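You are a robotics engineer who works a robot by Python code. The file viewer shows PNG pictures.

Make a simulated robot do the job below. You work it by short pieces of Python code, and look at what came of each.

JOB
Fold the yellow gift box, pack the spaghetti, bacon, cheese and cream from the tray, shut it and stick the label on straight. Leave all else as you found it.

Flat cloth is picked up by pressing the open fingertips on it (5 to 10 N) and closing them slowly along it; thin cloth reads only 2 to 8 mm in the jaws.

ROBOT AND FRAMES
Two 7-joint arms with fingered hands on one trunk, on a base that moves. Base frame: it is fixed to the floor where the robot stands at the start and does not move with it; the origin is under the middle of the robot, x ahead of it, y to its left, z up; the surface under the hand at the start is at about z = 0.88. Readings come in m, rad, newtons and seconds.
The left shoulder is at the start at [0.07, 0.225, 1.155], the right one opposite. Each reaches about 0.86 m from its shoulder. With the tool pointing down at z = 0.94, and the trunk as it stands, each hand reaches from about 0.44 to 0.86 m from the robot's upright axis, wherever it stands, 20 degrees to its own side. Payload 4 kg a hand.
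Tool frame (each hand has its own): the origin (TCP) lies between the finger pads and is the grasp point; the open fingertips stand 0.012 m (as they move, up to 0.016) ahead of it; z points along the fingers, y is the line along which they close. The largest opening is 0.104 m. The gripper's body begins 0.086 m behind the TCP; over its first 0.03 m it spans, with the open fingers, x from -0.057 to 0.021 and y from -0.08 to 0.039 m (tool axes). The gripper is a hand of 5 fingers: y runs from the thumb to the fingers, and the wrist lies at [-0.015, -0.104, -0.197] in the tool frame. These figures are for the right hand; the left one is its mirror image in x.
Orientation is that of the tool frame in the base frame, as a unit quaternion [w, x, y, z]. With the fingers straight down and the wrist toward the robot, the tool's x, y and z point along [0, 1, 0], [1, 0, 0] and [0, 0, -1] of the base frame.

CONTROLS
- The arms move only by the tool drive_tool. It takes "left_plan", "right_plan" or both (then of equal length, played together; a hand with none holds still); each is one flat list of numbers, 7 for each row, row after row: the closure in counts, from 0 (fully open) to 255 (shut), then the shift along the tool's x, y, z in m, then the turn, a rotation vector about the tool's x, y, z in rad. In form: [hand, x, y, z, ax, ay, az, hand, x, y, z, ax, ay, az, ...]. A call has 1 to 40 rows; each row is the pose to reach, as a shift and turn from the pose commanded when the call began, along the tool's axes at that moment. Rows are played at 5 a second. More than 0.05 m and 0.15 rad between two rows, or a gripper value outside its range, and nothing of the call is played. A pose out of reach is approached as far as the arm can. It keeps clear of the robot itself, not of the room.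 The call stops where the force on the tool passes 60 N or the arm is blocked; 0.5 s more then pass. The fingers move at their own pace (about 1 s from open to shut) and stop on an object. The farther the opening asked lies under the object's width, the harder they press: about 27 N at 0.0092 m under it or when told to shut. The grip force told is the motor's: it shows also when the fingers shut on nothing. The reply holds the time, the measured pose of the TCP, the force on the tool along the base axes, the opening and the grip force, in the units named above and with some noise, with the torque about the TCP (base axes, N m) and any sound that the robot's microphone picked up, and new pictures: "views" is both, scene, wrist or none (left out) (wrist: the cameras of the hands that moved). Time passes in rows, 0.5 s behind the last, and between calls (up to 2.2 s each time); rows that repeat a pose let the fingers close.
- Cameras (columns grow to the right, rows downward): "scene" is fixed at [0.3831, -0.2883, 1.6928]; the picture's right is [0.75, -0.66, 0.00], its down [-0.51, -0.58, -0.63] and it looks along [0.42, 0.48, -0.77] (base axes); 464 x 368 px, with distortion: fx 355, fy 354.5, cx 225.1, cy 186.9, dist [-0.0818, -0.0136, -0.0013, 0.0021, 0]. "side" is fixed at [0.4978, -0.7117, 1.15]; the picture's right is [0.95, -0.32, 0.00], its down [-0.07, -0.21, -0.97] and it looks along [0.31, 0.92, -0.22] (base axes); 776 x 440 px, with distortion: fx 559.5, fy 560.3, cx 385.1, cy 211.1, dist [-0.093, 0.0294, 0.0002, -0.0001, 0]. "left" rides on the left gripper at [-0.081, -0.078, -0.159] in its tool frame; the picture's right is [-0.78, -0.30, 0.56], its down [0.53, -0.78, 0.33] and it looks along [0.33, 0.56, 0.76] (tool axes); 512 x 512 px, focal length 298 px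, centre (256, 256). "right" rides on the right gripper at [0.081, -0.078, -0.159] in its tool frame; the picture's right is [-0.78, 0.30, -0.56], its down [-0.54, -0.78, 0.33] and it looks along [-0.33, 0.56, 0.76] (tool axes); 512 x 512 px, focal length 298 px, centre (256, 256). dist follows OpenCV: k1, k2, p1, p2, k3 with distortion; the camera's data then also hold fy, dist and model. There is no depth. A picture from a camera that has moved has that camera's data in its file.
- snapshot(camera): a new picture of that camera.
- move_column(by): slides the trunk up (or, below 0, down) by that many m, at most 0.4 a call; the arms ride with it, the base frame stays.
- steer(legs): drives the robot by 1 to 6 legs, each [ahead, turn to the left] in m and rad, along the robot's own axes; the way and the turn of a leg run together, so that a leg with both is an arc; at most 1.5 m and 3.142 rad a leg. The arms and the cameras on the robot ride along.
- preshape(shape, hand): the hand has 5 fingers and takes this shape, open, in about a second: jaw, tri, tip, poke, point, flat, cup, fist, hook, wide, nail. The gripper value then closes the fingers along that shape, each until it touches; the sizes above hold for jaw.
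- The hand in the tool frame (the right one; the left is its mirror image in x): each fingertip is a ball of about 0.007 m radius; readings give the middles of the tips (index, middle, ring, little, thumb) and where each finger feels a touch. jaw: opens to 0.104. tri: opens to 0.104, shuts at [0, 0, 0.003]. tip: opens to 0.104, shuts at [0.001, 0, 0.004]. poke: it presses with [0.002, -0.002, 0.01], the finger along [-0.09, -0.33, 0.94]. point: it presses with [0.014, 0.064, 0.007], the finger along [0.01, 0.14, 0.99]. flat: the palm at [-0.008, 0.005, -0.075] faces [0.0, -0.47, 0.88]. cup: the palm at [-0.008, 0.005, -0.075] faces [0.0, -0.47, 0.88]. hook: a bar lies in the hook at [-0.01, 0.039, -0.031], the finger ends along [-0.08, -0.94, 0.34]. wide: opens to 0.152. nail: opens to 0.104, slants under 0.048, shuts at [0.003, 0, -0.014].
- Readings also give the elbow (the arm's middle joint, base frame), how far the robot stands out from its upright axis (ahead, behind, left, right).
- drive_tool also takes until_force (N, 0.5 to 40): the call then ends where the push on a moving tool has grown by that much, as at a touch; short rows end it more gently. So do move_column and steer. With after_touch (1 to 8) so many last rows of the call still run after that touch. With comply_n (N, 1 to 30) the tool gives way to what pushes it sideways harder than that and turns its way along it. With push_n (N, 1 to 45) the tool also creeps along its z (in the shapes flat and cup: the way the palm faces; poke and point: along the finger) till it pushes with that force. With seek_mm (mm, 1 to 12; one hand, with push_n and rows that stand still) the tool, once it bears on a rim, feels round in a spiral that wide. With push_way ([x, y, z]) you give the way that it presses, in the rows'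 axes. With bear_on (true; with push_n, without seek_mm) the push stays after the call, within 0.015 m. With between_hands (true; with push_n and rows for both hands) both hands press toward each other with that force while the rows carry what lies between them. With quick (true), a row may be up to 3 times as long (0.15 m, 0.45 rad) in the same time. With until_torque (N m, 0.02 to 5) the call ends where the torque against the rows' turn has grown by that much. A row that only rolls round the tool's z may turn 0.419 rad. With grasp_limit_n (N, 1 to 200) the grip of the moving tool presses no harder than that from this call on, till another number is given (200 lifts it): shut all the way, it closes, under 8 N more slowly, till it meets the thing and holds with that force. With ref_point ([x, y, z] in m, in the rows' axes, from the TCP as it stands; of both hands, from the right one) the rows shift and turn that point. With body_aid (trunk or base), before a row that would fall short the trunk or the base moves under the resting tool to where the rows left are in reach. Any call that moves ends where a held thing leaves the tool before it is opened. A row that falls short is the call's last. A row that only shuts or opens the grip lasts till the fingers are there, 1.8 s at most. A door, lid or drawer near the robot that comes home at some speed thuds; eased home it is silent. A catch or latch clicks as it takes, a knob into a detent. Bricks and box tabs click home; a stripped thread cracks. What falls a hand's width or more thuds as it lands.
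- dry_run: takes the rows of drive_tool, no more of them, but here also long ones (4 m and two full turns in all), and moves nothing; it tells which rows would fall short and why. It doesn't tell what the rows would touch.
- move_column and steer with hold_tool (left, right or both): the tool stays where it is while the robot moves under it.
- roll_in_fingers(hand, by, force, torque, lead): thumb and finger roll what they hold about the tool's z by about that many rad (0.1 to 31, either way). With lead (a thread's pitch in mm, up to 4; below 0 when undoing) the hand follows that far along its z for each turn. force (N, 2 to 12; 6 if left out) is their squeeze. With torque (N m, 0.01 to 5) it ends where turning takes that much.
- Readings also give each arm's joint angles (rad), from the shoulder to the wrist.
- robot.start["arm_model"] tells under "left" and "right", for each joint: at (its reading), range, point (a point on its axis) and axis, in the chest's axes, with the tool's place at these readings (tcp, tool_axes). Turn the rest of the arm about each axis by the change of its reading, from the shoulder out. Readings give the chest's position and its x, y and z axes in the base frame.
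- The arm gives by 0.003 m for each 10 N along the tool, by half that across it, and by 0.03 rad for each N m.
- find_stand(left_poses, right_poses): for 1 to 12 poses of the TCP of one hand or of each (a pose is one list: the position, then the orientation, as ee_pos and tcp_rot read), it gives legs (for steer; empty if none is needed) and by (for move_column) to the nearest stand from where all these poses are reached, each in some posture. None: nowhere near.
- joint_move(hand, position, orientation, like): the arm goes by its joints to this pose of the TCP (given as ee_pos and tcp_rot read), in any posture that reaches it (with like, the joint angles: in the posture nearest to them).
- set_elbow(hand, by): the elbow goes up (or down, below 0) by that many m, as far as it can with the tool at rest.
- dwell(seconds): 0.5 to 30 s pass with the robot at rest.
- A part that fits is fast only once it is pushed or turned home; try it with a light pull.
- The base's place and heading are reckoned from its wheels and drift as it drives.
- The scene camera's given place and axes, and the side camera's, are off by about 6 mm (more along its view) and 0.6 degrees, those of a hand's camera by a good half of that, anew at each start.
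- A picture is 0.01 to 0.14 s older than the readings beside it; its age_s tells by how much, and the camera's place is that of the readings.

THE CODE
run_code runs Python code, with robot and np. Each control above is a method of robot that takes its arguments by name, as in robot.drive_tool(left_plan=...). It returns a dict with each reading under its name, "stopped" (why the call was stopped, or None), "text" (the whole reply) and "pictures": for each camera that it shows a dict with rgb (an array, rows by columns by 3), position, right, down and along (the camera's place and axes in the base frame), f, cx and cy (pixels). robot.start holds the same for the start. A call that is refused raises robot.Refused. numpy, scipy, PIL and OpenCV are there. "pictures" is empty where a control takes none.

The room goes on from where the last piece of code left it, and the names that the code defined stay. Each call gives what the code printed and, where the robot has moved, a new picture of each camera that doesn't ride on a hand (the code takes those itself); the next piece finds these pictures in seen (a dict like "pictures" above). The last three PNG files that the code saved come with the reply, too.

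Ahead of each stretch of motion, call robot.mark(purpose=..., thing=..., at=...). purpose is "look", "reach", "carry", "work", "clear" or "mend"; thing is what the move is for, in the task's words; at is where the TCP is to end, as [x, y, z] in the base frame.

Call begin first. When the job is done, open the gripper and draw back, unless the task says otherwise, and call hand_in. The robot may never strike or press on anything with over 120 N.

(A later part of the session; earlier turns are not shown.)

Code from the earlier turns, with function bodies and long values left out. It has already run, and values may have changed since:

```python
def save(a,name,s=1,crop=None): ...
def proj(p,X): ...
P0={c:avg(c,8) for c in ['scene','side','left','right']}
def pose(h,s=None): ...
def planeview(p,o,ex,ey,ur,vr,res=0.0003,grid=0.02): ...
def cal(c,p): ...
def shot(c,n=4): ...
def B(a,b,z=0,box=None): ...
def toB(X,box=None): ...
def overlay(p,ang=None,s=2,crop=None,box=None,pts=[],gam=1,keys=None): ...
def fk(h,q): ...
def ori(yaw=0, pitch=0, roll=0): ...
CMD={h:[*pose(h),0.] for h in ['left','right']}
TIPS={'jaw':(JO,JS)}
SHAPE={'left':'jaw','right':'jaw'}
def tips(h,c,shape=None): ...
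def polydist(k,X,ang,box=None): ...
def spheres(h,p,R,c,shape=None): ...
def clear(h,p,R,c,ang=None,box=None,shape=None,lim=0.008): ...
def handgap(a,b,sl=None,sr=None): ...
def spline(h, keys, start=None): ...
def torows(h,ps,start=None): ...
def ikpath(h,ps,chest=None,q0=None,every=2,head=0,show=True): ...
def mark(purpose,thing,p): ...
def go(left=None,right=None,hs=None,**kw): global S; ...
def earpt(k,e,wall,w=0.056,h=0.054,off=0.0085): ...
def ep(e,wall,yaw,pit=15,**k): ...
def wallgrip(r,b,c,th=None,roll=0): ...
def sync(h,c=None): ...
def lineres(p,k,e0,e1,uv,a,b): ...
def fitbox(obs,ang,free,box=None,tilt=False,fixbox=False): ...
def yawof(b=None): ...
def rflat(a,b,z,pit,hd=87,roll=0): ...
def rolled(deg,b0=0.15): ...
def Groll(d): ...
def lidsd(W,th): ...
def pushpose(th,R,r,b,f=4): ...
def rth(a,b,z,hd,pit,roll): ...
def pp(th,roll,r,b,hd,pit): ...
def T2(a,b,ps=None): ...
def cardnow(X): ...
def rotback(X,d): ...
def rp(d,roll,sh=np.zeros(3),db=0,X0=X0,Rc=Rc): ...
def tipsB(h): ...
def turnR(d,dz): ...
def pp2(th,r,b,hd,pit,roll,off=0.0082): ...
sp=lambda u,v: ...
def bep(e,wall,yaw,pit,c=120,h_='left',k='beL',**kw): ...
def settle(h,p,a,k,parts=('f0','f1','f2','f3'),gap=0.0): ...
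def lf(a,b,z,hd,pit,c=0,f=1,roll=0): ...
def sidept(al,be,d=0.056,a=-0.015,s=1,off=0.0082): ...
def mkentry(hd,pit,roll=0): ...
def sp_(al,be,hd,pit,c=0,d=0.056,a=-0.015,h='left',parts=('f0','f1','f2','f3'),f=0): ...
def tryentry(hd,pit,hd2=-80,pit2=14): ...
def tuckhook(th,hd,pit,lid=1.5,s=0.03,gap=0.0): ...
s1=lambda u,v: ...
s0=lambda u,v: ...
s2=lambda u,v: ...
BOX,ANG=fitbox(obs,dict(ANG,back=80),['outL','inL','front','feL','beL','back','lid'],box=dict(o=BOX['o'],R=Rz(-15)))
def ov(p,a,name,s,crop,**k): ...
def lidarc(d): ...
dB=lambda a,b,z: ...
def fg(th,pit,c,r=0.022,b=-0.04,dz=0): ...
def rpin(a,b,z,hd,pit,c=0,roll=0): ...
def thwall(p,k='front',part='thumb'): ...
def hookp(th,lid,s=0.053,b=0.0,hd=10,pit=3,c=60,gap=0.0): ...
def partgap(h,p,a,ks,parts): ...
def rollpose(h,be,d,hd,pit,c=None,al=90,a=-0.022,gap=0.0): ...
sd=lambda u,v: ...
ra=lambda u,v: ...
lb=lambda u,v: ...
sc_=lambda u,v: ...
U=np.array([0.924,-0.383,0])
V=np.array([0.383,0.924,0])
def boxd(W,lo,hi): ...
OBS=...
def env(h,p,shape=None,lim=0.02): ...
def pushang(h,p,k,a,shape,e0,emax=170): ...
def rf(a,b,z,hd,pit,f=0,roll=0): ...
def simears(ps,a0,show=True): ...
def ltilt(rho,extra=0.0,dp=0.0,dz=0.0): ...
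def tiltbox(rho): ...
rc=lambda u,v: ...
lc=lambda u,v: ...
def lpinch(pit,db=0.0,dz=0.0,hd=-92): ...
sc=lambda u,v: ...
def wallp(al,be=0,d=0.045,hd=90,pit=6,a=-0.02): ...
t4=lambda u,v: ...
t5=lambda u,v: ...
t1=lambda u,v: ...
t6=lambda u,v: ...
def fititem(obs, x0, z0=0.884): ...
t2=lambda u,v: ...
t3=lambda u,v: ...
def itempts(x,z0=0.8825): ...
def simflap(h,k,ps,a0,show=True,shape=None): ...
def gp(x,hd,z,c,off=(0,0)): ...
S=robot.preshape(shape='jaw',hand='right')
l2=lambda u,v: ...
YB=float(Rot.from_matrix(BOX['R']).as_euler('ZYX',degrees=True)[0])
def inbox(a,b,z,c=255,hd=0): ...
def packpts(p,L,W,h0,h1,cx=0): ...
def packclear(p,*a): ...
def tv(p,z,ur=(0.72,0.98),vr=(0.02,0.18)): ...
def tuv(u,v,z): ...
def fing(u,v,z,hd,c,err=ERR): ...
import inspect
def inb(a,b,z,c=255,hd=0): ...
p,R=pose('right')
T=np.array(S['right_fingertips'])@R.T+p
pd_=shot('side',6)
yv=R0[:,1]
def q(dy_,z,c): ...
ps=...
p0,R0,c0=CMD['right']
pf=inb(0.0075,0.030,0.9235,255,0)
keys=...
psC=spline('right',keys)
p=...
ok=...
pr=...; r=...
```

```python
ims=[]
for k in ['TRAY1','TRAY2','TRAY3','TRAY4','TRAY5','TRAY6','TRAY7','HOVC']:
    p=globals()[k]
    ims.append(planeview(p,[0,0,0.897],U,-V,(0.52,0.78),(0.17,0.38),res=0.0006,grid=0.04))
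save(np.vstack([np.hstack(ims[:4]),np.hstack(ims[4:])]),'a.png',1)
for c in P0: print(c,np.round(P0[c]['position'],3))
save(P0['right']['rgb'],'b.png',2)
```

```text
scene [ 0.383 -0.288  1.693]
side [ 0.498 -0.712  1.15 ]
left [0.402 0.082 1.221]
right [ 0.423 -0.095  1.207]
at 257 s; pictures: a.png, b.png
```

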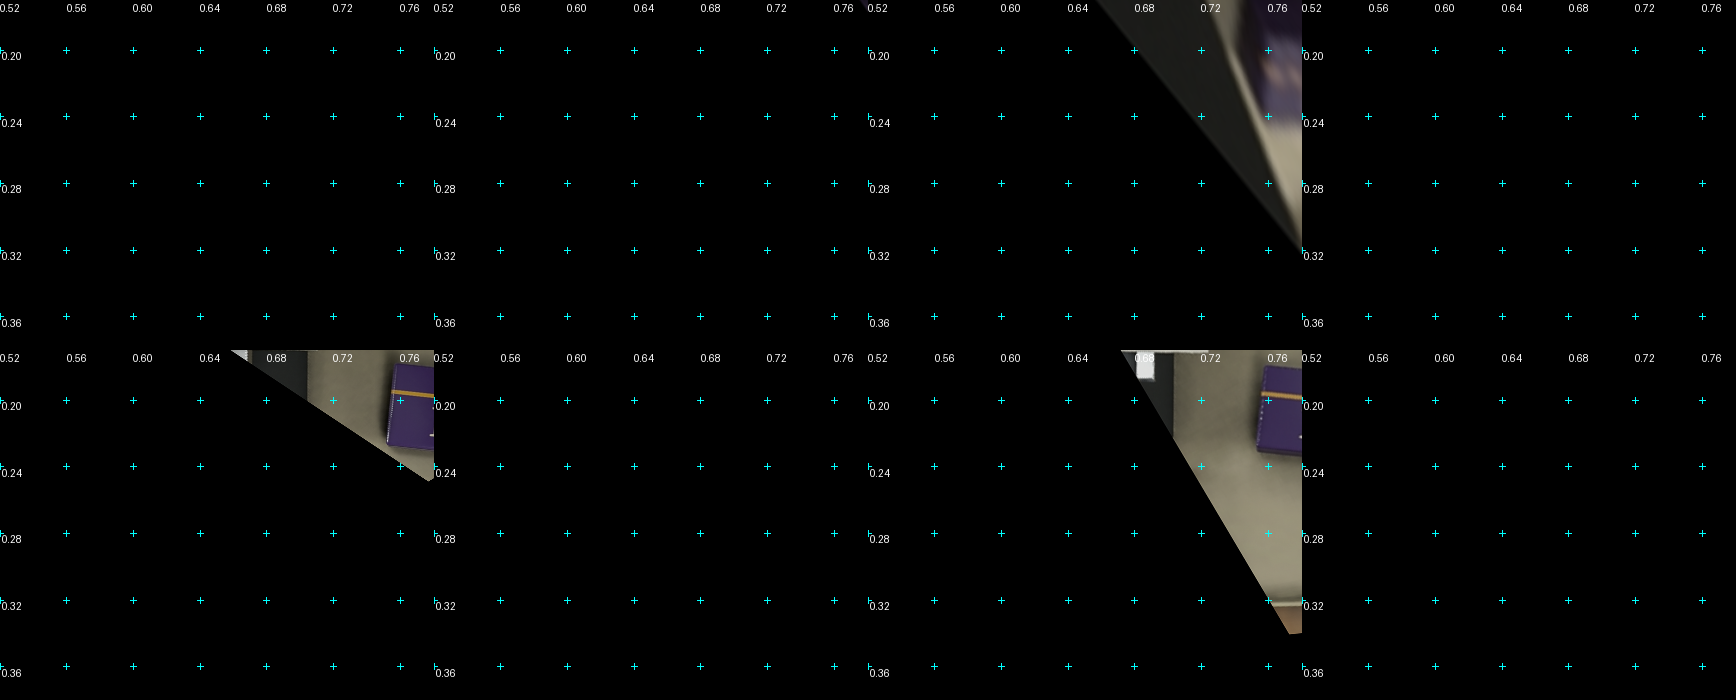

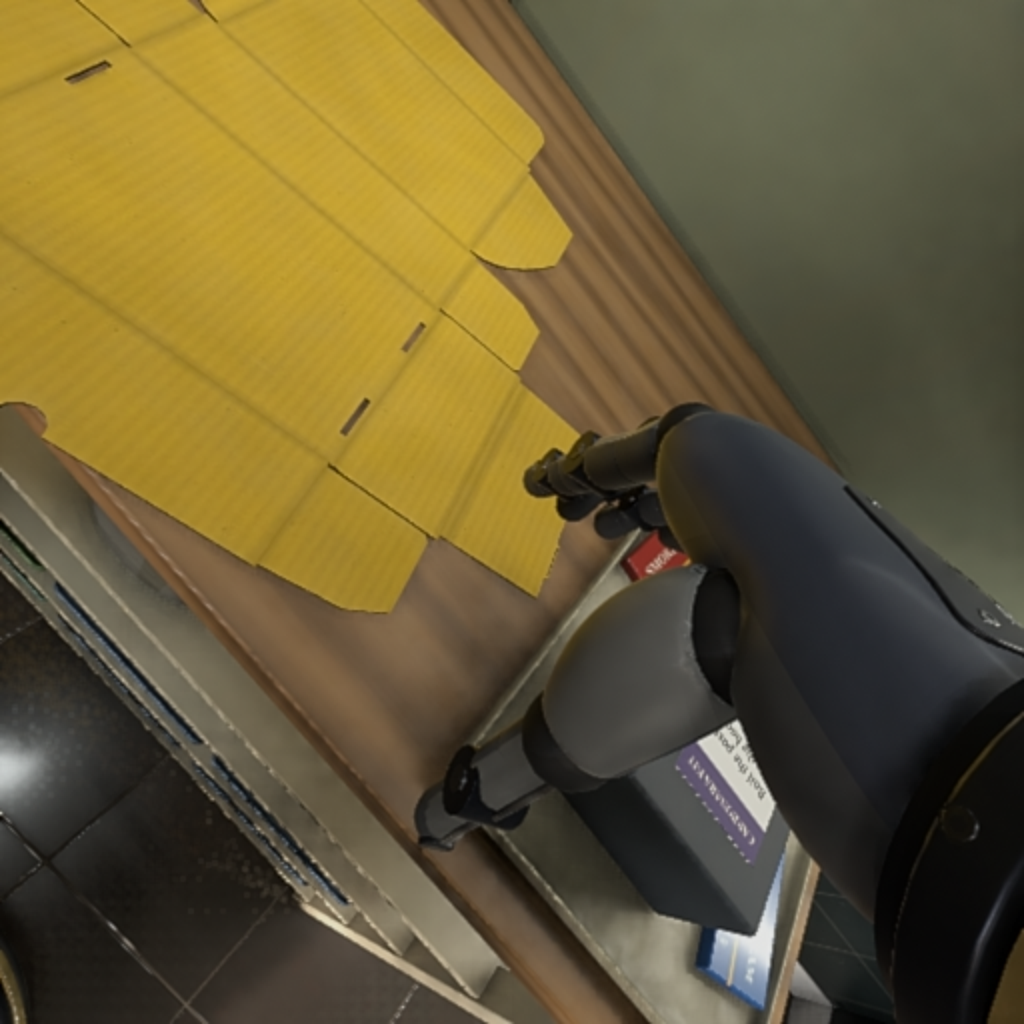

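```python
p=cal('right',P0['right'])
save(planeview(p,[0,0,0.897],U,-V,(0.52,0.80),(0.15,0.38),res=0.0003,grid=0.02),'a.png',1)
X=tuv(0.64,-0.28,0.897)
for k,v in list(globals().items()):
    if isinstance(v,dict) and 'rgb' in v and 'position' in v:
        try:
            uv=proj(v,X)
            if np.isfinite(uv).all() and 0<uv[0]<v['rgb'].shape[1] and 0<uv[1]<v['rgb'].shape[0]: print(k,np.round(v['position'],2),np.round(uv))
        except Exception as e: pass
save(P0['right']['rgb'],'b.png',6,(300,380,440,512))
```

```text
p [ 0.42 -0.09  1.21] [376. 455.]
CREAM1 [0.63 0.25 1.04] [299.  56.]
at 257 s; pictures: a.png, b.png
```

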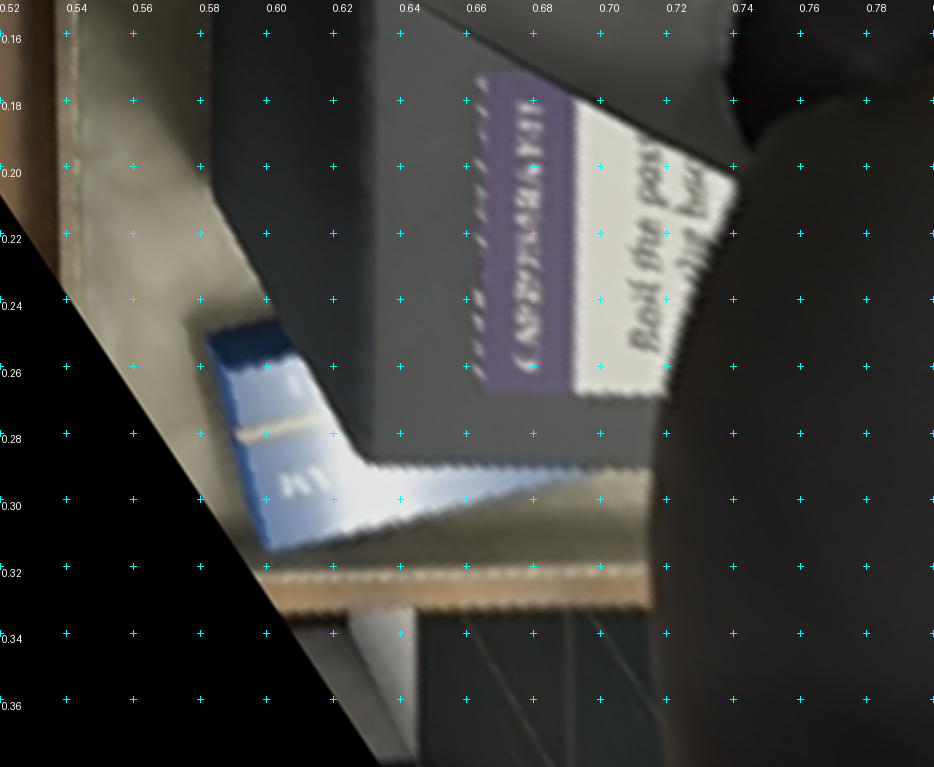

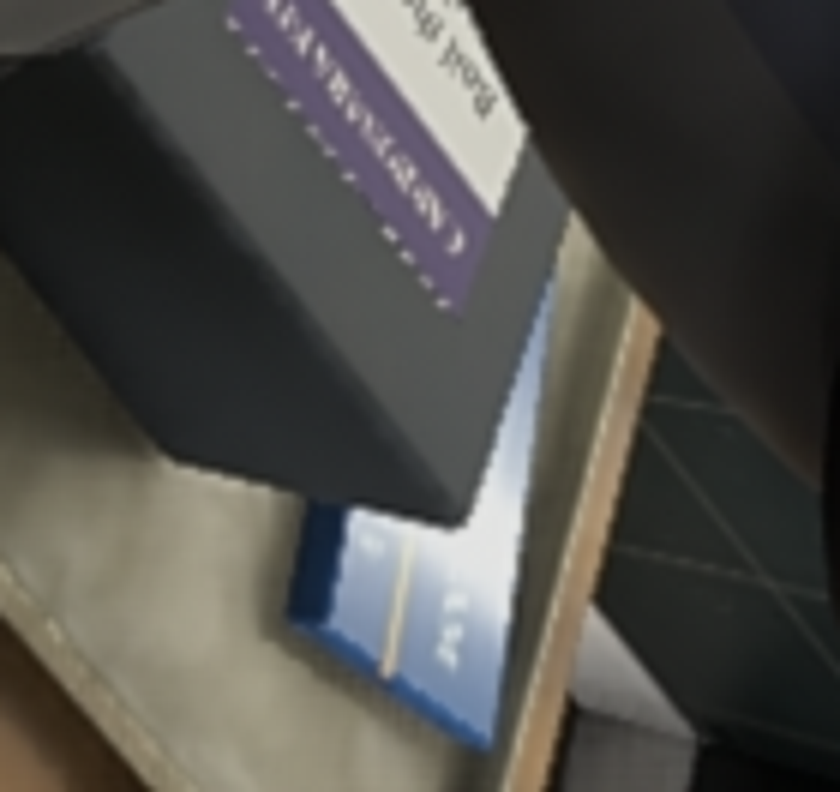

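```python
OBS['disp']=(np.array([0.588,-0.218,0.88]),np.array([0.708,-0.1,0.962]))
ax=np.array([0.97,0.243]); cr0=np.array([0.598,-0.2895])   # near end middle, long axis in (u,v)
for hd0 in (81.5,-98.5):
  for s in (0.035,0.055):
    for pit in (0,4,-4):
      for dh in (0,-8 ):
        c=cr0+ax*s; X=tuv(c[0],c[1],0.896); R=ori(hd0+dh,pit)
        print(hd0,s,pit,dh,[ (cc,[e for e in env('right',(X,R,cc),lim=0.03) if 'tray' not in e]) for cc in (85,112)])
print(robot.start['arm_model']['right'])
```

```text
81.5 0.035 0 0 [(85, ['disp-f2 -4']), (112, ['disp-f2 -3'])]
81.5 0.035 0 -8 [(85, ['disp-f1 -3']), (112, ['disp-f1 -1'])]
81.5 0.035 4 0 [(85, ['disp-f2 -1']), (112, ['disp-f2 0'])]
81.5 0.035 4 -8 [(85, ['disp-f1 0']), (112, ['disp-f1 2'])]
81.5 0.035 -4 0 [(85, ['disp-f2 -7']), (112, ['disp-f2 -5'])]
81.5 0.035 -4 -8 [(85, ['disp-f1 -5']), (112, ['disp-f1 -3'])]
81.5 0.055 0 0 [(85, ['disp-f2 -8', 'label-f3 23']), (112, ['disp-f2 -8', 'label-f3 25'])]
81.5 0.055 0 -8 [(85, ['disp-f1 -7', 'label-f3 25']), (112, ['disp-f1 -6', 'label-f3 26'])]
81.5 0.055 4 0 [(85, ['disp-f2 -6', 'label-f3 26']), (112, ['disp-f2 -5', 'label-f3 27'])]
81.5 0.055 4 -8 [(85, ['disp-f1 -5', 'label-f3 28']), (112, ['disp-f1 -3', 'label-f3 29'])]
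81.5 0.055 -4 0 [(85, ['disp-f1 -8', 'label-f3 22']), (112, ['disp-f2 -8', 'label-f3 23'])]
81.5 0.055 -4 -8 [(85, ['disp-f1 -8', 'label-f3 23']), (112, ['disp-f1 -8', 'label-f3 24'])]
-98.5 0.035 0 0 [(85, ['disp-thumb 4']), (112, ['disp-thumb 6'])]
-98.5 0.035 0 -8 [(85, ['disp-thumb 4']), (112, ['disp-thumb 5'])]
-98.5 0.035 4 0 [(85, ['disp-thumb 1']), (112, ['disp-thumb 3'])]
-98.5 0.035 4 -8 [(85, ['disp-thumb 0']), (112, ['disp-thumb 2'])]
-98.5 0.035 -4 0 [(85, ['disp-thumb 8']), (112, ['disp-thumb 9'])]
-98.5 0.035 -4 -8 [(85, ['disp-thumb 7']), (112, ['disp-thumb 8'])]
-98.5 0.055 0 0 [(85, ['disp-thumb -0']), (112, ['disp-thumb 1'])]
-98.5 0.055 0 -8 [(85, ['disp-thumb -1']), (112, ['disp-thumb 0'])]
-98.5 0.055 4 0 [(85, ['disp-thumb -4']), (112, ['disp-thumb -2'])]
-98.5 0.055 4 -8 [(85, ['disp-thumb -5']), (112, ['disp-thumb -3'])]
-98.5 0.055 -4 0 [(85, ['disp-thumb 3']), (112, ['disp-thumb 4'])]
-98.5 0.055 -4 -8 [(85, ['disp-thumb 2']), (112, ['disp-thumb 4'])]
{'at': [1.69157, 0.91926, -1.39853, 2.14641, 1.17199, -1.53205, 1.20864], 'range': [[-1.15192, 2.96706], [-0.40143, 2.56563], [-2.56563, 2.56563], [0.03491, 2.51327], [-2.86234, 2.86234], [-2.00713, 2.00713], [-3.00197, 3.00197]], 'point': [[0.0698, -0.155, 0.0001], [0.0698, -0.225, 0.0001], [0.1294, -0.3037, 0.0073], [0.2836, -0.4754, 0.0295], [0.3324, -0.3896, 0.0517], [0.3972, -0.1927, 0.0901], [0.4303, -0.1928, 0.0462]], 'axis': [[0.0, -1.0, 0.0], [0.1207, 0.0, -0.9927], [0.6019, -0.7952, 0.0732], [-0.2543, -0.1039, 0.9615], [0.3073, 0.934, 0.1822], [0.7463, -0.3553, 0.5628], [0.6019, -0.0008, -0.7986]], 'slides': [False, False, False, False, False, False, False], 'tcp': [0.5017, -0.1779, -0.1071], 'tool_axes': [[0.0014, 1.0, 0.0001], [1.0, -0.0014, 0.0001], [0.0001, 0.0001, -1.0]]}
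at 257 s; pictures: none, as the robot has not moved
```

```python
p0,R0,c0=CMD['right']
pt=p0+np.array([0.001,0,-0.0172])
mark('carry','cheese',pt)
r=go(right=spline('right',[(3,(pt,R0,255))]),hs=('right',),until_force=3)
print(r['stopped'],np.round(toB(pose('right')[0]),4))
pl=shot('left'); save(pl['rgb'],'l.png',3,(180,0,420,260))
p0,R0,c0=CMD['right']
c=cr0+ax*0.054; HCR=(tuv(c[0],c[1],0.955)+ori(-8.5,0)@[0.004,0,0]+[0.003,0.003,0],ori(-8.5,0),0)
keys=[(3,(B(-0.004,0.026,0.084),ori(YB,0),88)),
 (3,(B(-0.05,-0.02,0.128),ori(YB,0),88)),
 (4,(B(-0.07,-0.16,0.137),ori(YB,0),80)),
 (4,(np.array([0.57,-0.335,1.017]),ori(-4,0),40)),
 (4,(HCR[0]+np.array([0.006,0.014,0.045]),ori(-8,0),0)),
 (3,HCR)]
psC=[(p0,R0,88),(p0,R0,88)]+spline('right',keys,start=(p0,R0,88))
for i,p in enumerate(psC):
    print(i,np.round(p[0],3),clear('right',*p,lim=0.012),env('right',p,lim=0.025))
print(torows('right',psC)[1])
ikpath('right',psC,every=3)
```

```text
right err mm [-2.4 -3.9  0.7] rad 0.004
time: 257.9
right_ee_pos: [0.7137, 0.0223, 0.9225]
right_ft_force: [-0.5, -0.1, -0.3]
right_finger_gap: 0.0515
right_grasp_force: 10.7
right_touch: [[0.0057, 0.0278, 0.0042], [-0.0104, 0.027, 0.0042], [-0.0273, 0.0264, -0.0002], -, [-0.0002, -0.0306, 0.0028]]
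right_joint angles: [1.405, 0.274, -1.475, 1.684, 0.787, -1.517, 1.386]
right joints allow a turn about the tool's z of: [1.92, -2.793]
robot x, y, heading: [0.1511, 0.0011, -0.002]
chest position: [0.1482, 0.0003, 1.154]
None [0.0081 0.0271 0.0405]
0 [0.716 0.026 0.922] ['back-f1 9', 'lid-f1 9'] []
1 [0.716 0.026 0.922] ['back-f1 9', 'lid-f1 9'] []
2 [0.714 0.026 0.932] [] []
3 [0.709 0.024 0.949] [] []
4 [0.702 0.021 0.966] [] []
5 [0.688 0.012 0.983] [] []
6 [ 0.67  -0.005  1.   ] [] []
7 [ 0.656 -0.025  1.01 ] [] []
8 [ 0.651 -0.052  1.014] [] []
9 [ 0.647 -0.087  1.017] [] []
10 [ 0.643 -0.126  1.018] [] []
11 [ 0.638 -0.166  1.019] [] []
12 [ 0.626 -0.206  1.019] [] []
13 [ 0.609 -0.25   1.018] [] []
14 [ 0.589 -0.293  1.018] [] []
15 [ 0.57  -0.335  1.017] [] []
16 [ 0.551 -0.379  1.015] [] []
17 [ 0.531 -0.425  1.011] [] []
18 [ 0.514 -0.463  1.006] [] []
19 [ 0.505 -0.484  1.   ] [] []
20 [ 0.502 -0.491  0.987] [] ['disp-f0 25']
21 [ 0.499 -0.496  0.968] [] ['disp-f0 22']
22 [ 0.499 -0.498  0.955] [] ['disp-f0 24']
[0.0505018  0.02667562]
0 [ 1.42  0.26 -1.5   1.67  0.8  -1.49  1.39] e0 a0 elb [ 0.54 -0.29  1.11]
3 [ 1.49  0.28 -1.5   1.71  0.86 -1.53  1.41] e0 a0 elb [ 0.54 -0.3   1.13]
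6 [ 1.61  0.38 -1.48  1.9   1.   -1.61  1.47] e0 a0 elb [ 0.53 -0.33  1.17]
9 [ 1.68  0.65 -1.49  2.11  1.08 -1.57  1.43] e0 a0 elb [ 0.49 -0.41  1.18]
12 [ 1.68  1.06 -1.47  2.26  1.14 -1.45  1.21] e0 a0 elb [ 0.4  -0.5   1.18]
15 [ 1.66  1.55 -1.42  2.36  1.24 -1.33  0.92] e0 a0 elb [ 0.24 -0.55  1.16]
18 [ 1.62  1.96 -1.42  2.26  1.4  -1.15  0.47] e0 a0 elb [ 0.11 -0.54  1.15]
21 [ 1.55  2.05 -1.52  2.21  1.37 -0.98  0.38] e0 a0 elb [ 0.09 -0.53  1.16]
22 [ 1.51  2.05 -1.54  2.21  1.35 -0.93  0.39] e0 a0 elb [ 0.08 -0.53  1.16]
at 258 s; pictures: scene, side, l.png
```

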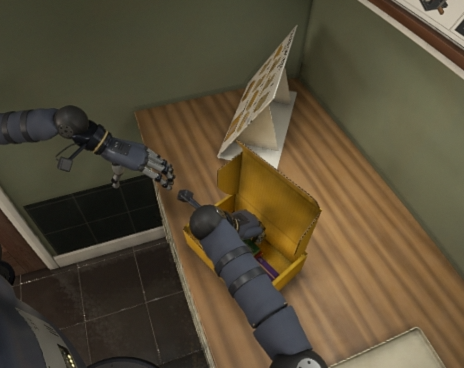

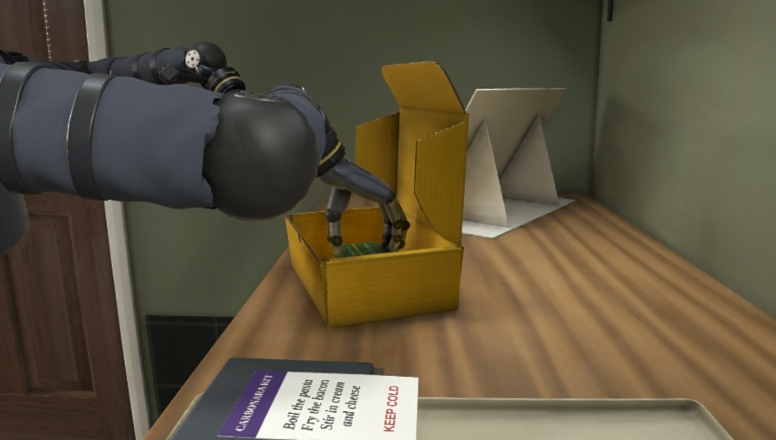

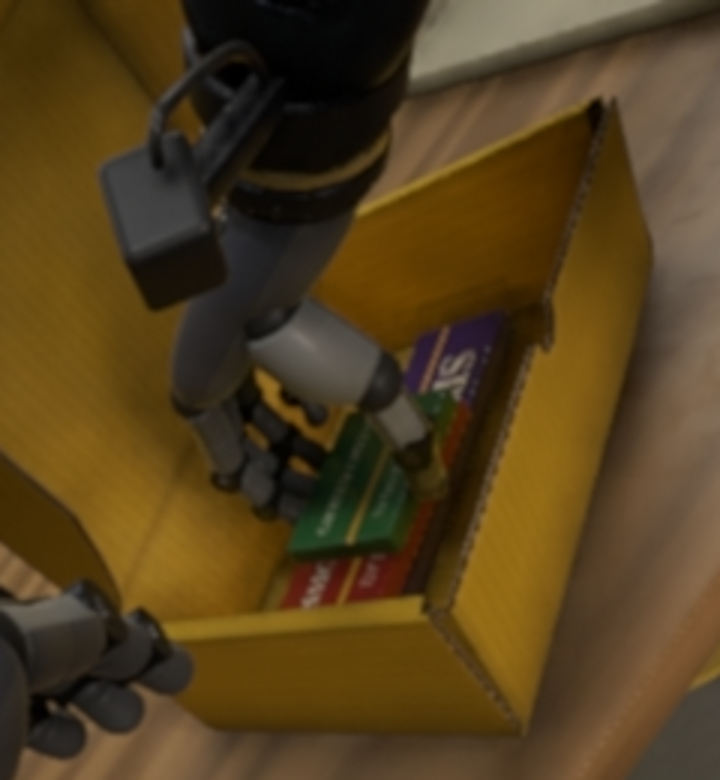

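```python
keys[4]=(5,keys[4][1])
pr0=p0+np.array([0,0,-0.001])
psC=[(pr0,R0,88),(pr0,R0,88)]+spline('right',keys,start=(pr0,R0,88))
print(torows('right',psC)[1])
mark('reach','cream',HCR[0])
r=go(right=psC,hs=('right',))
print(r['stopped'])
pr=shot('right',6); HOVCR=pr; save(pr['rgb'],'r.png',2)
save(planeview(pr,[0,0,0.896],U,-V,(0.52,0.80),(0.15,0.38),res=0.0003,grid=0.02),'a.png',1)
pl=shot('left'); save(pl['rgb'],'l.png',3,(180,0,420,260))
```

```text
[0.04839112 0.02680726]
right err mm [-2.5 -2.6  2.3] rad 0.004
time: 264.1
right_ee_pos: [0.4962, -0.5001, 0.9573]
right_ft_force: [-0.3, -0.7, 0.5]
right_finger_gap: 0.1031
right_grasp_force: 0.1
right_joint angles: [1.379, 2.061, -1.454, 2.203, 1.384, -0.869, 0.387]
right joints allow a turn about the tool's z of: [1.571, -3.491]
robot x, y, heading: [0.1511, 0.0011, -0.002]
chest position: [0.1482, 0.0, 1.1556]
None
at 264 s; pictures: scene, side, r.png, a.png, l.png
```

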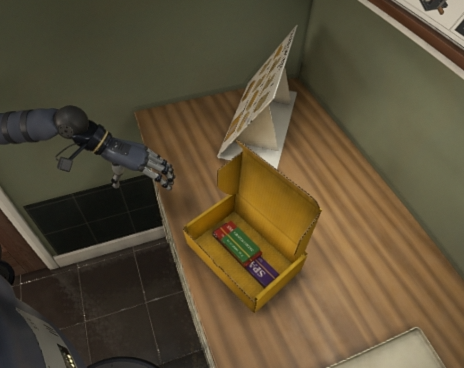

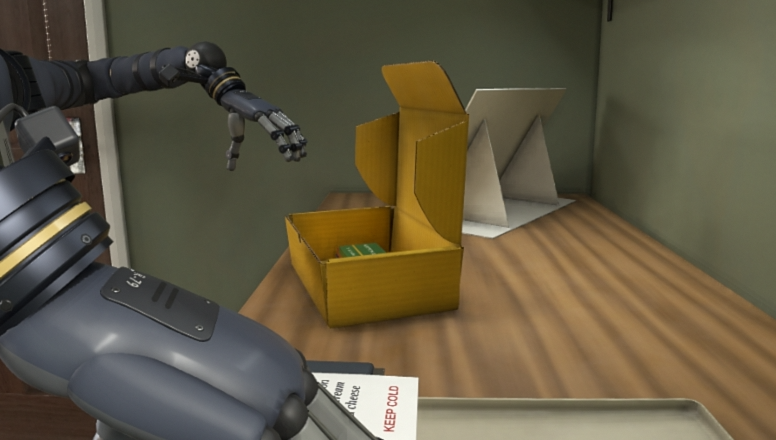

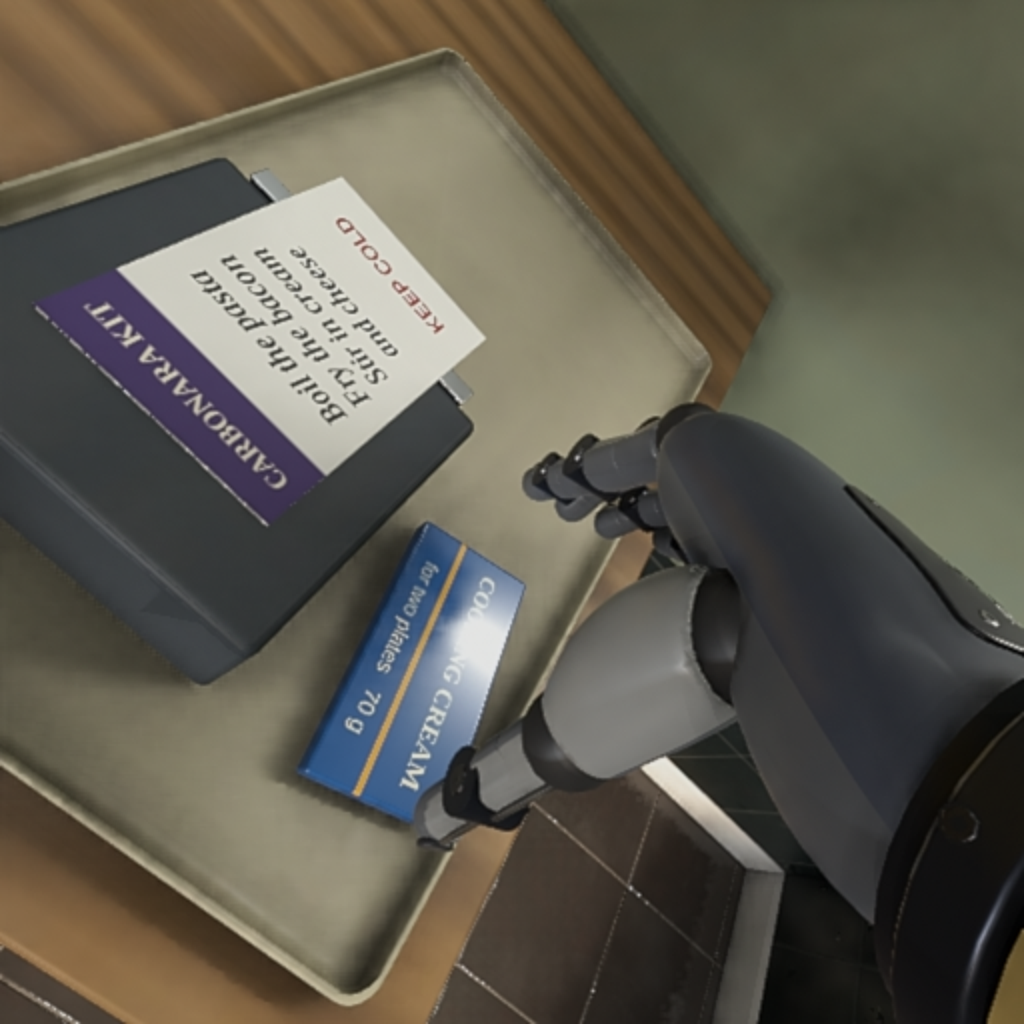

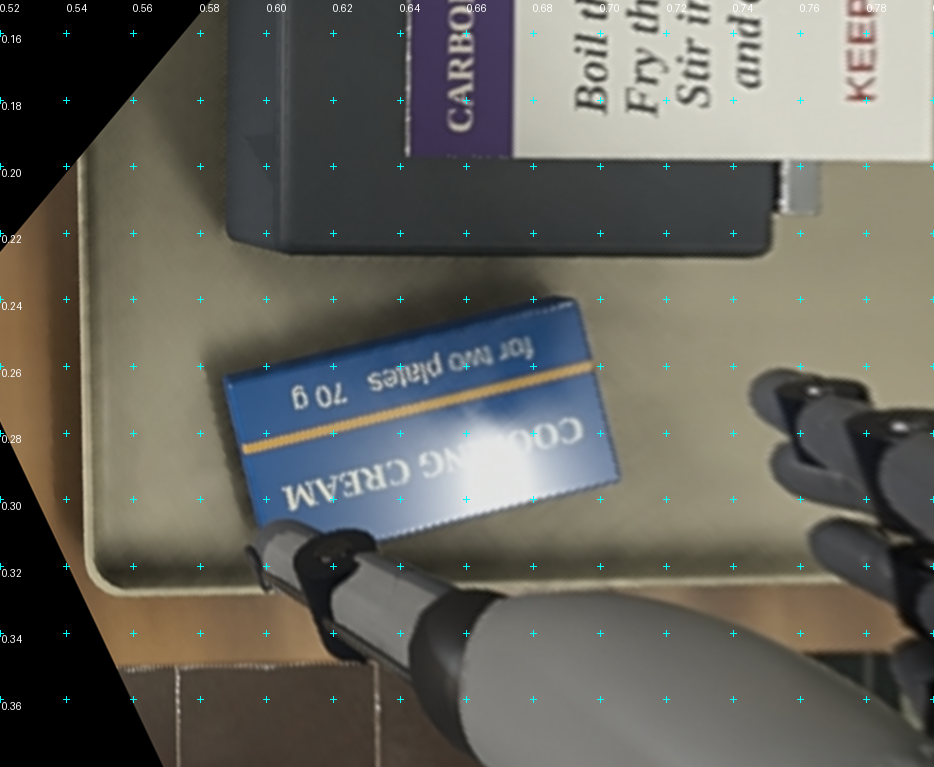

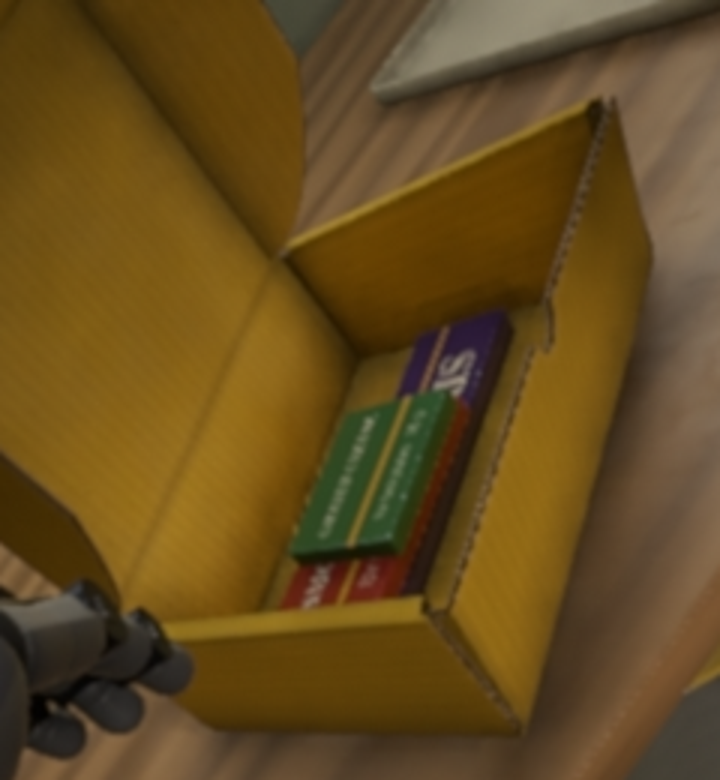

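```python
print(TIPS['wide']); print(np.round(np.array(S['left_fingertips']),4),S['left_finger_gap']); print(np.round(tips('left',40),4))
for hd in (0,-10,-20,-30,-40):
    best=None
    for a in np.arange(-0.016,0.012,0.002):
        p=(B(a,0.022,0.054),ori(YB+hd,0),58)
        W,r_,nm=spheres('right',*p,'wide')
        d={k:(polydist(k,W,ANG)-r_).min() for k in ('front','back','lid','tuck','dfL','dfR','inL','inR')}
        m=min(d.values())
        if best is None or m>best[0]: best=(m,a,{k:round(v*1000) for k,v in d.items()})
    print(hd,best)
```

```text
(array([[ 0.006 ,  0.0817, -0.0146],
       [-0.0103,  0.0816, -0.0123],
       [-0.0277,  0.0822, -0.0156],
       [-0.0453,  0.0736, -0.0327],
       [-0.0001, -0.083 , -0.0138]]), array([[ 0.006,  0.007,  0.004],
       [-0.011,  0.007,  0.004],
       [-0.027,  0.008,  0.   ],
       [-0.042,  0.01 , -0.012],
       [ 0.   , -0.008,  0.003]]))
[[-0.0073  0.0712 -0.0052]
 [ 0.0113  0.0714 -0.0042]
 [ 0.0268  0.0716 -0.0086]
 [ 0.0424  0.0661 -0.0256]
 [ 0.0001 -0.0718 -0.005 ]] 0.1284
[[-0.006   0.07   -0.0117]
 [ 0.0104  0.0699 -0.0097]
 [ 0.0276  0.0706 -0.0132]
 [ 0.0448  0.0636 -0.0295]
 [ 0.0001 -0.0712 -0.0112]]
0 (np.float64(0.01014478436597998), np.float64(-0.002), {'front': 11, 'back': 13, 'lid': 10, 'tuck': 109, 'dfL': 79, 'dfR': 82, 'inL': 81, 'inR': 87})
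-10 (np.float64(0.011709063377361321), np.float64(-0.002), {'front': 12, 'back': 14, 'lid': 13, 'tuck': 110, 'dfL': 71, 'dfR': 76, 'inL': 75, 'inR': 78})
-20 (np.float64(0.014661162860929867), np.float64(-0.002), {'front': 15, 'back': 16, 'lid': 17, 'tuck': 110, 'dfL': 53, 'dfR': 70, 'inL': 64, 'inR': 70})
-30 (np.float64(0.019490567140578872), np.float64(-0.002), {'front': 19, 'back': 20, 'lid': 20, 'tuck': 97, 'dfL': 35, 'dfR': 66, 'inL': 54, 'inR': 64})
-40 (np.float64(0.020791292324363435), np.float64(-0.006), {'front': 22, 'back': 29, 'lid': 30, 'tuck': 84, 'dfL': 21, 'dfR': 67, 'inL': 45, 'inR': 60})
at 264 s; pictures: none, as the robot has not moved
```

```python
Rg=ori(-9.7,0)
pgc=tuv(0.647,-0.2785,0.8925)+Rg@[0.006,0,0]+np.array([0.003,0.0028,0])
mark('reach','cream',pgc)
r=robot.preshape(shape='wide',hand='right'); S=r; SHAPE['right']='wide'; CMD['right'][2]=0
ps=spline('right',[(3,(pgc+[0,0,0.018],Rg,42)),(2,(pgc,Rg,48))])
print([env('right',p,lim=0.02) for p in ps])
r=go(right=ps,hs=('right',))
print(r['stopped']); p,R=pose('right'); T=np.array(S['right_fingertips'])@R.T+p
print(np.round(np.c_[T@U,T@V,T[:,2]],4))
pr=shot('right',4); save(pr['rgb'],'r.png',2)
```

```text
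[[], [], [], ['tray-f1 19'], ['tray-f1 12']]
right err mm [-1.8 -3.9  2. ] rad 0.007
time: 266.4
right_ee_pos: [0.4934, -0.5003, 0.8945]
right_ft_force: [-0.4, -0.7, 0.0]
right_finger_gap: 0.1263
right_grasp_force: 2.7
right_joint angles: [1.375, 2.028, -1.684, 2.196, 1.152, -0.702, 0.529]
right joints allow a turn about the tool's z of: [2.269, -3.491]
robot x, y, heading: [0.1511, 0.0011, -0.002]
chest position: [0.148, 0.0004, 1.1596]
None
[[ 0.7137 -0.2519  0.8971]
 [ 0.717  -0.2691  0.8959]
 [ 0.7213 -0.2846  0.8987]
 [ 0.7216 -0.3007  0.9199]
 [ 0.5763 -0.2892  0.901 ]]
at 266 s; pictures: scene, side, r.png
```

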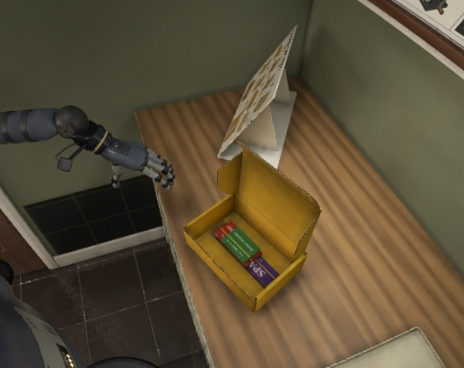

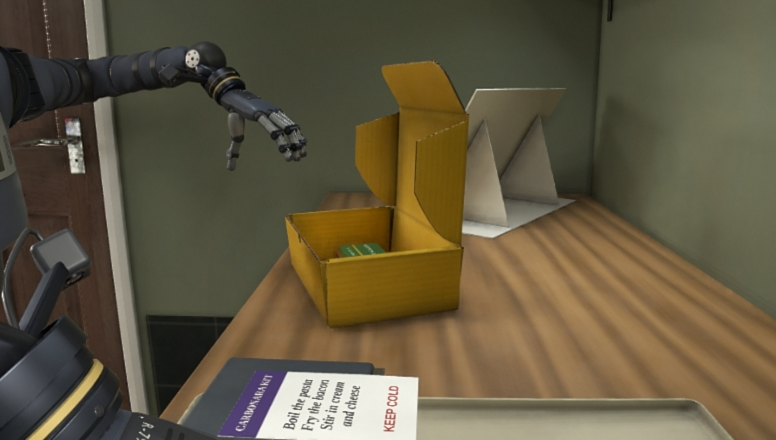

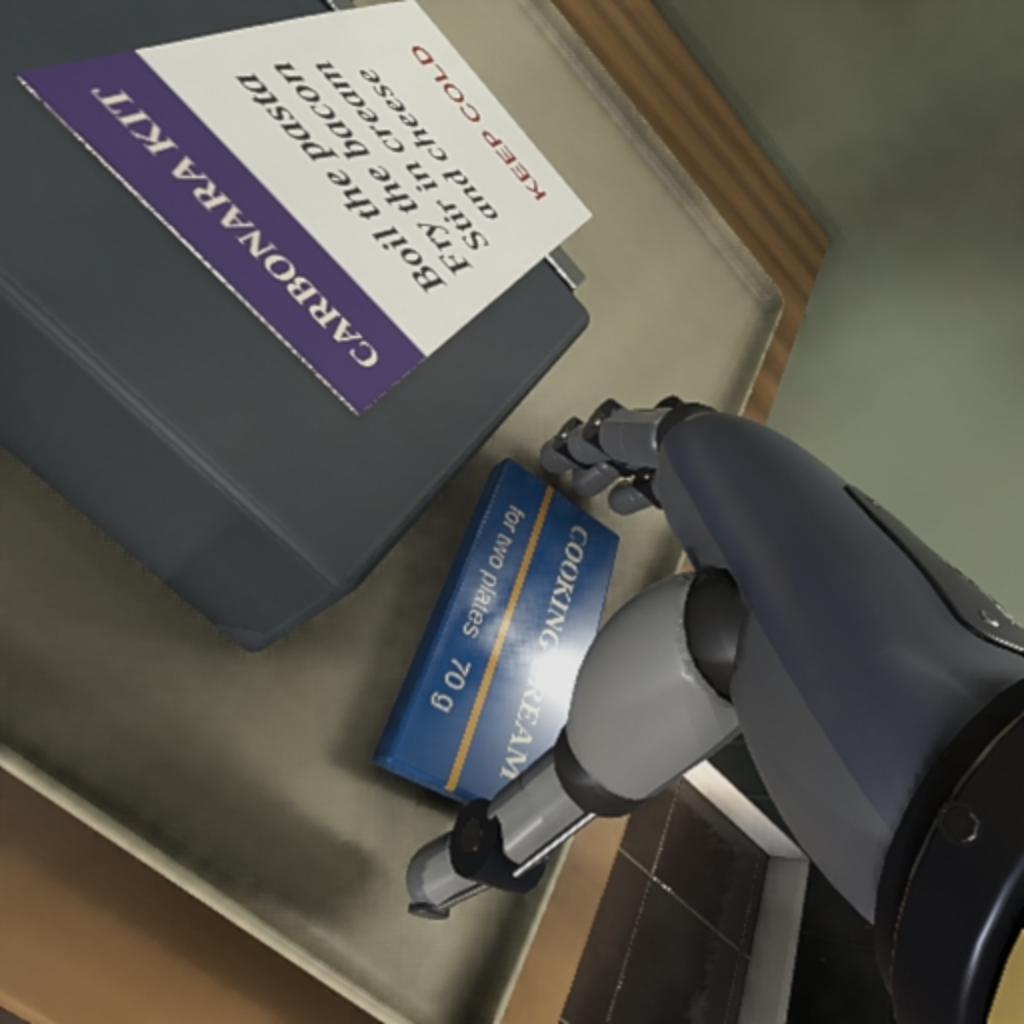

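```python
LAB1=pr; LAB0=HOVCR
p0,R0,c0=CMD['right']; p1=p0+[0,0,-0.001]
r=go(right=[(p1,R0,62),(p1,R0,255),(p1,R0,255)],hs=('right',),grasp_limit_n=12)
print(np.round(np.array(S['right_fingertips']),4))
pr=shot('right',4); save(pr['rgb'],'r.png',3,(130,180,390,470))
```

```text
right err mm [-1.4 -2.6  4.6] rad 0.003
time: 268.0
right_ee_pos: [0.4938, -0.499, 0.8961]
right_ft_force: [0.5, -1.2, 2.2]
right_mean force: [0.43, -0.15, 1.85]
right_finger_gap: 0.1112
right_grasp_force: 0.0
right_touch: [-, [-0.0101, 0.0605, 0.0103], -, -, [-0.0004, -0.0577, -0.0011]]
right_joint angles: [1.375, 2.03, -1.686, 2.197, 1.145, -0.696, 0.536]
right joints allow a turn about the tool's z of: [2.269, -3.491]
robot x, y, heading: [0.1511, 0.0011, -0.002]
chest position: [0.1481, 0.0008, 1.1595]
[[ 0.0061  0.0609  0.001 ]
 [-0.0106  0.0593  0.0026]
 [-0.0286  0.0597 -0.0008]
 [-0.0435  0.0554 -0.0182]
 [ 0.0004 -0.0643 -0.0011]]
at 268 s; pictures: scene, side, r.png
```

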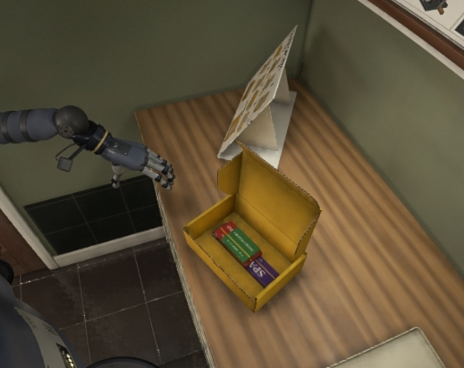

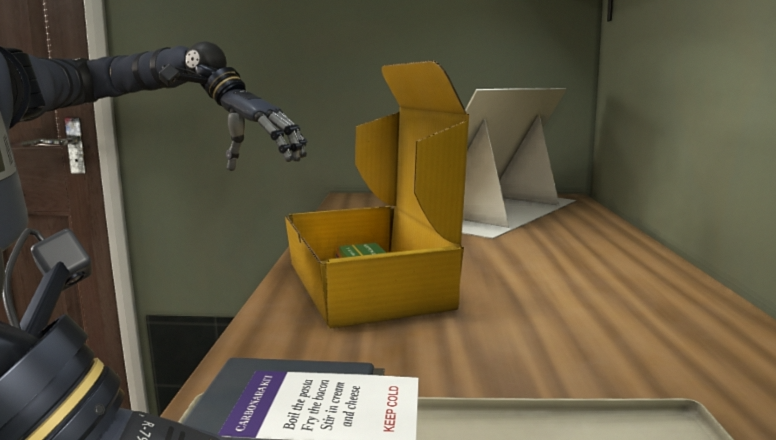

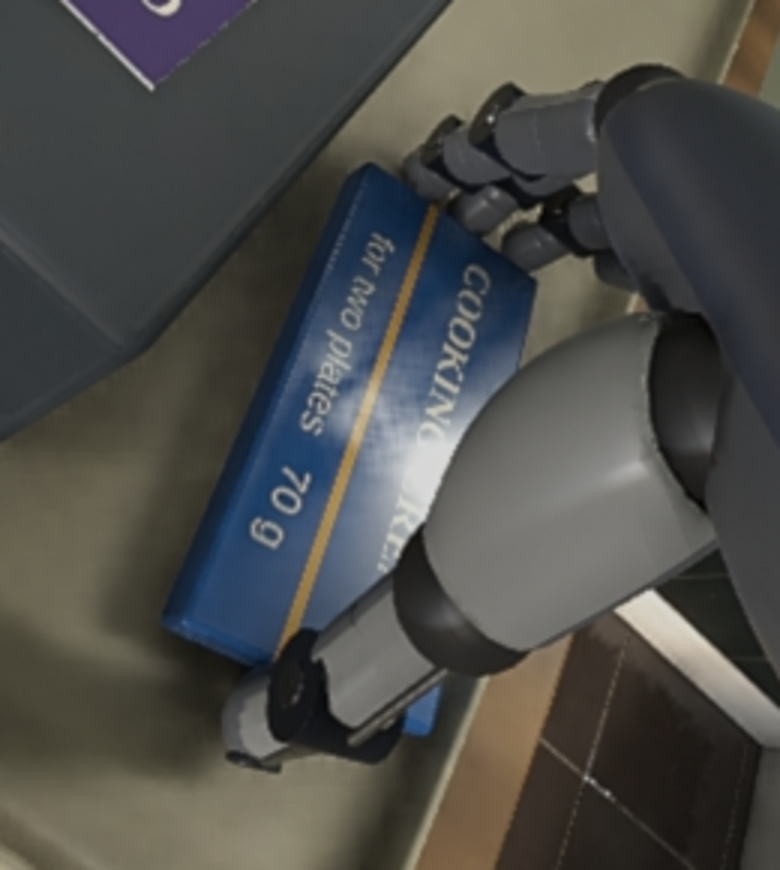

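```python
s=robot.snapshot(camera='right'); print(s.get('right_finger_gap'),s.get('right_grasp_force'),s.get('right_touch'))
if not (s.get('right_grasp_force') or 0)>8:
    p0,R0,c0=CMD['right']; p1=p0+[0,0,0.003]
    r=go(right=[(p1,R0,255),(p1,R0,255)],hs=('right',),grasp_limit_n=12)
    print(np.round(np.array(S['right_fingertips']),4))
pr=shot('right',4); save(pr['rgb'],'r.png',3,(130,180,390,470))
```

```text
None None None
right err mm [-2.  -2.6  2.4] rad 0.007
time: 268.9
right_ee_pos: [0.4932, -0.499, 0.8969]
right_ft_force: [1.0, -1.1, 0.3]
right_finger_gap: 0.0985
right_grasp_force: 11.2
right_touch: [[0.0065, 0.0547, 0.0008], [-0.0108, 0.0552, 0.0034], [-0.0277, 0.0556, -0.0002], -, [0.0012, -0.0551, 0.0022]]
right_joint angles: [1.374, 2.03, -1.674, 2.199, 1.159, -0.709, 0.529]
right joints allow a turn about the tool's z of: [2.269, -3.491]
robot x, y, heading: [0.1511, 0.0011, -0.002]
chest position: [0.1481, 0.0006, 1.1595]
[[ 0.0054  0.0605  0.0017]
 [-0.011   0.0594  0.004 ]
 [-0.0286  0.0597 -0.0008]
 [-0.0427  0.0534 -0.0165]
 [ 0.0012 -0.0597  0.0011]]
at 269 s; pictures: scene, side, r.png
```

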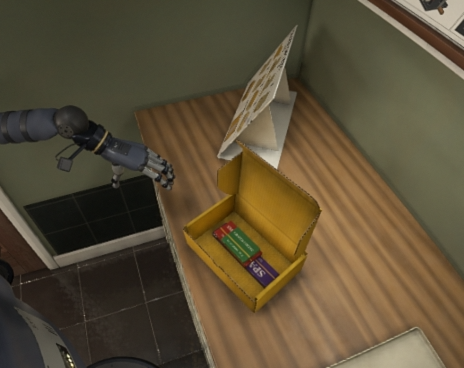

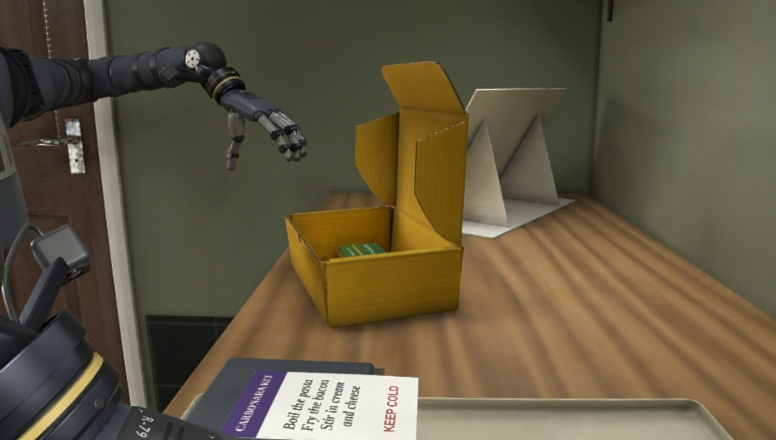

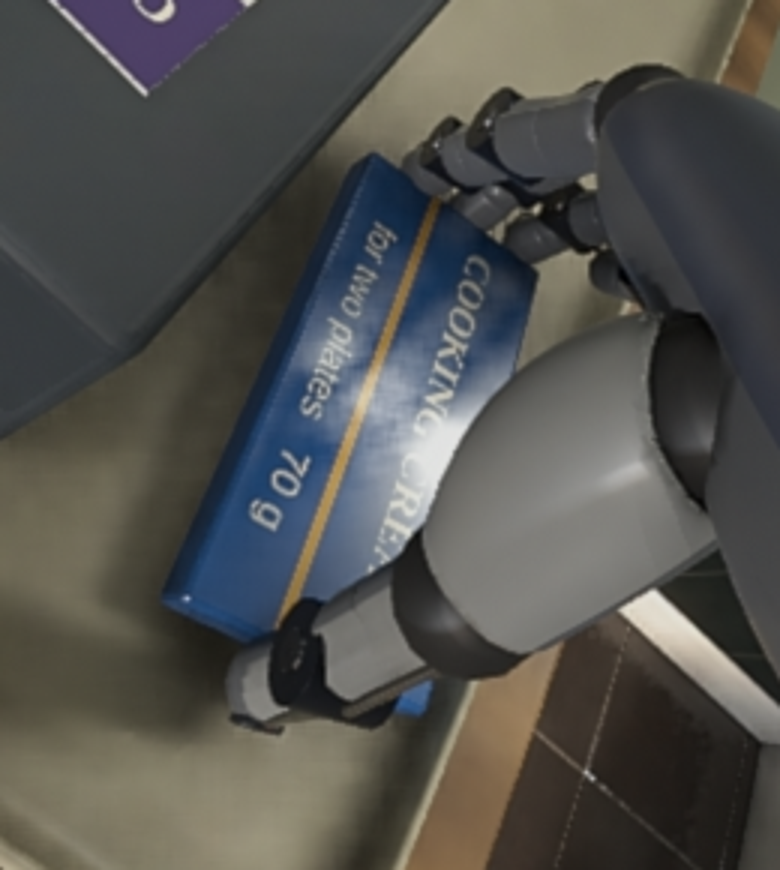

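```python
p0,R0,c0=CMD['right']
pf=inb(-0.001,0.026,0.934,255,-12)
keys=[(3,(p0+np.array([0,-0.002,0.058]),R0,255)),
 (3,(p0+np.array([0.012,0.02,0.112]),R0,255)),
 (5,(np.array([0.575,-0.325,1.02]),R0,255)),
 (4,(B(-0.076,-0.16,0.14),ori(YB-11,0),255)),
 (4,(B(-0.07,-0.03,0.135),ori(YB-12,0),255)),
 (3,(B(-0.018,0.02,0.112),ori(YB-12,0),255)),
 (3,inb(-0.001,0.026,0.948,255,-12))]
psC=spline('right',keys)
ok=True
for i,p in enumerate(psC):
    c=clear('right',p[0],p[1],70,lim=0.016); k=packclear(p,0.058,0.11,-0.002,0.013,-0.006); e=[x for x in env('right',(p[0],p[1],70),lim=0.02) if 'tray' not in x]
    if c or k or e: print(i,c,k,e)
    if any(int(s.split()[-1])<8 for s in c+e) or any(v[1]<9 for v in k): ok=False
mx=torows('right',psC)[1]; print(mx,handgap(CMD['left'],(pf[0],pf[1],70)),handgap(CMD['left'],(psC[-4][0],pf[1],70)))
print(ok)
```

```text
0 [] [('disp', 17)] []
1 [] [('disp', 18)] []
2 [] [('disp', 18)] []
3 [] [('disp', 15)] []
22 [] [('front', 18)] []
23 ['lid-f1 16'] [] []
24 ['back-f0 15', 'lid-f1 12'] [] []
[0.0451304  0.00578303] (np.float64(0.05), 'f0', 'cam') (np.float64(0.082), 'f0', 'cam')
True
at 269 s; pictures: none, as the robot has not moved
```

```python
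mark('carry','cream',pf[0])
r=go(right=psC,hs=('right',))
print(r['stopped'],np.round(toB(pose('right')[0]),4))
pr=shot('right'); save(pr['rgb'],'r.png',2); pl=shot('left'); save(pl['rgb'],'l.png',3,(180,0,420,260))
```

```text
right err mm [-166.3 -421.3   71.4] rad 0.028
right resynced
time: 271.5
right_ee_pos: [0.5404, -0.3992, 1.0204]
right_ft_force: [0.4, 0.1, -0.7]
right_finger_gap: 0.0753
right_grasp_force: 0.0
right_joint angles: [1.323, 1.772, -1.105, 2.34, 1.312, -1.236, 0.812]
right joints allow a turn about the tool's z of: [0.873, -2.443]
robot x, y, heading: [0.151, 0.0011, -0.002]
chest position: [0.1449, -0.0001, 1.1536]
stopped in row 11 (right hand): the held thing left the tool; the commanded pose is now the measured one
stopped in row 11 (right hand): the held thing left the tool; the commanded pose is now the measured one [-0.17   -0.3924  0.1384]
at 272 s; pictures: scene, side, r.png, l.png
```

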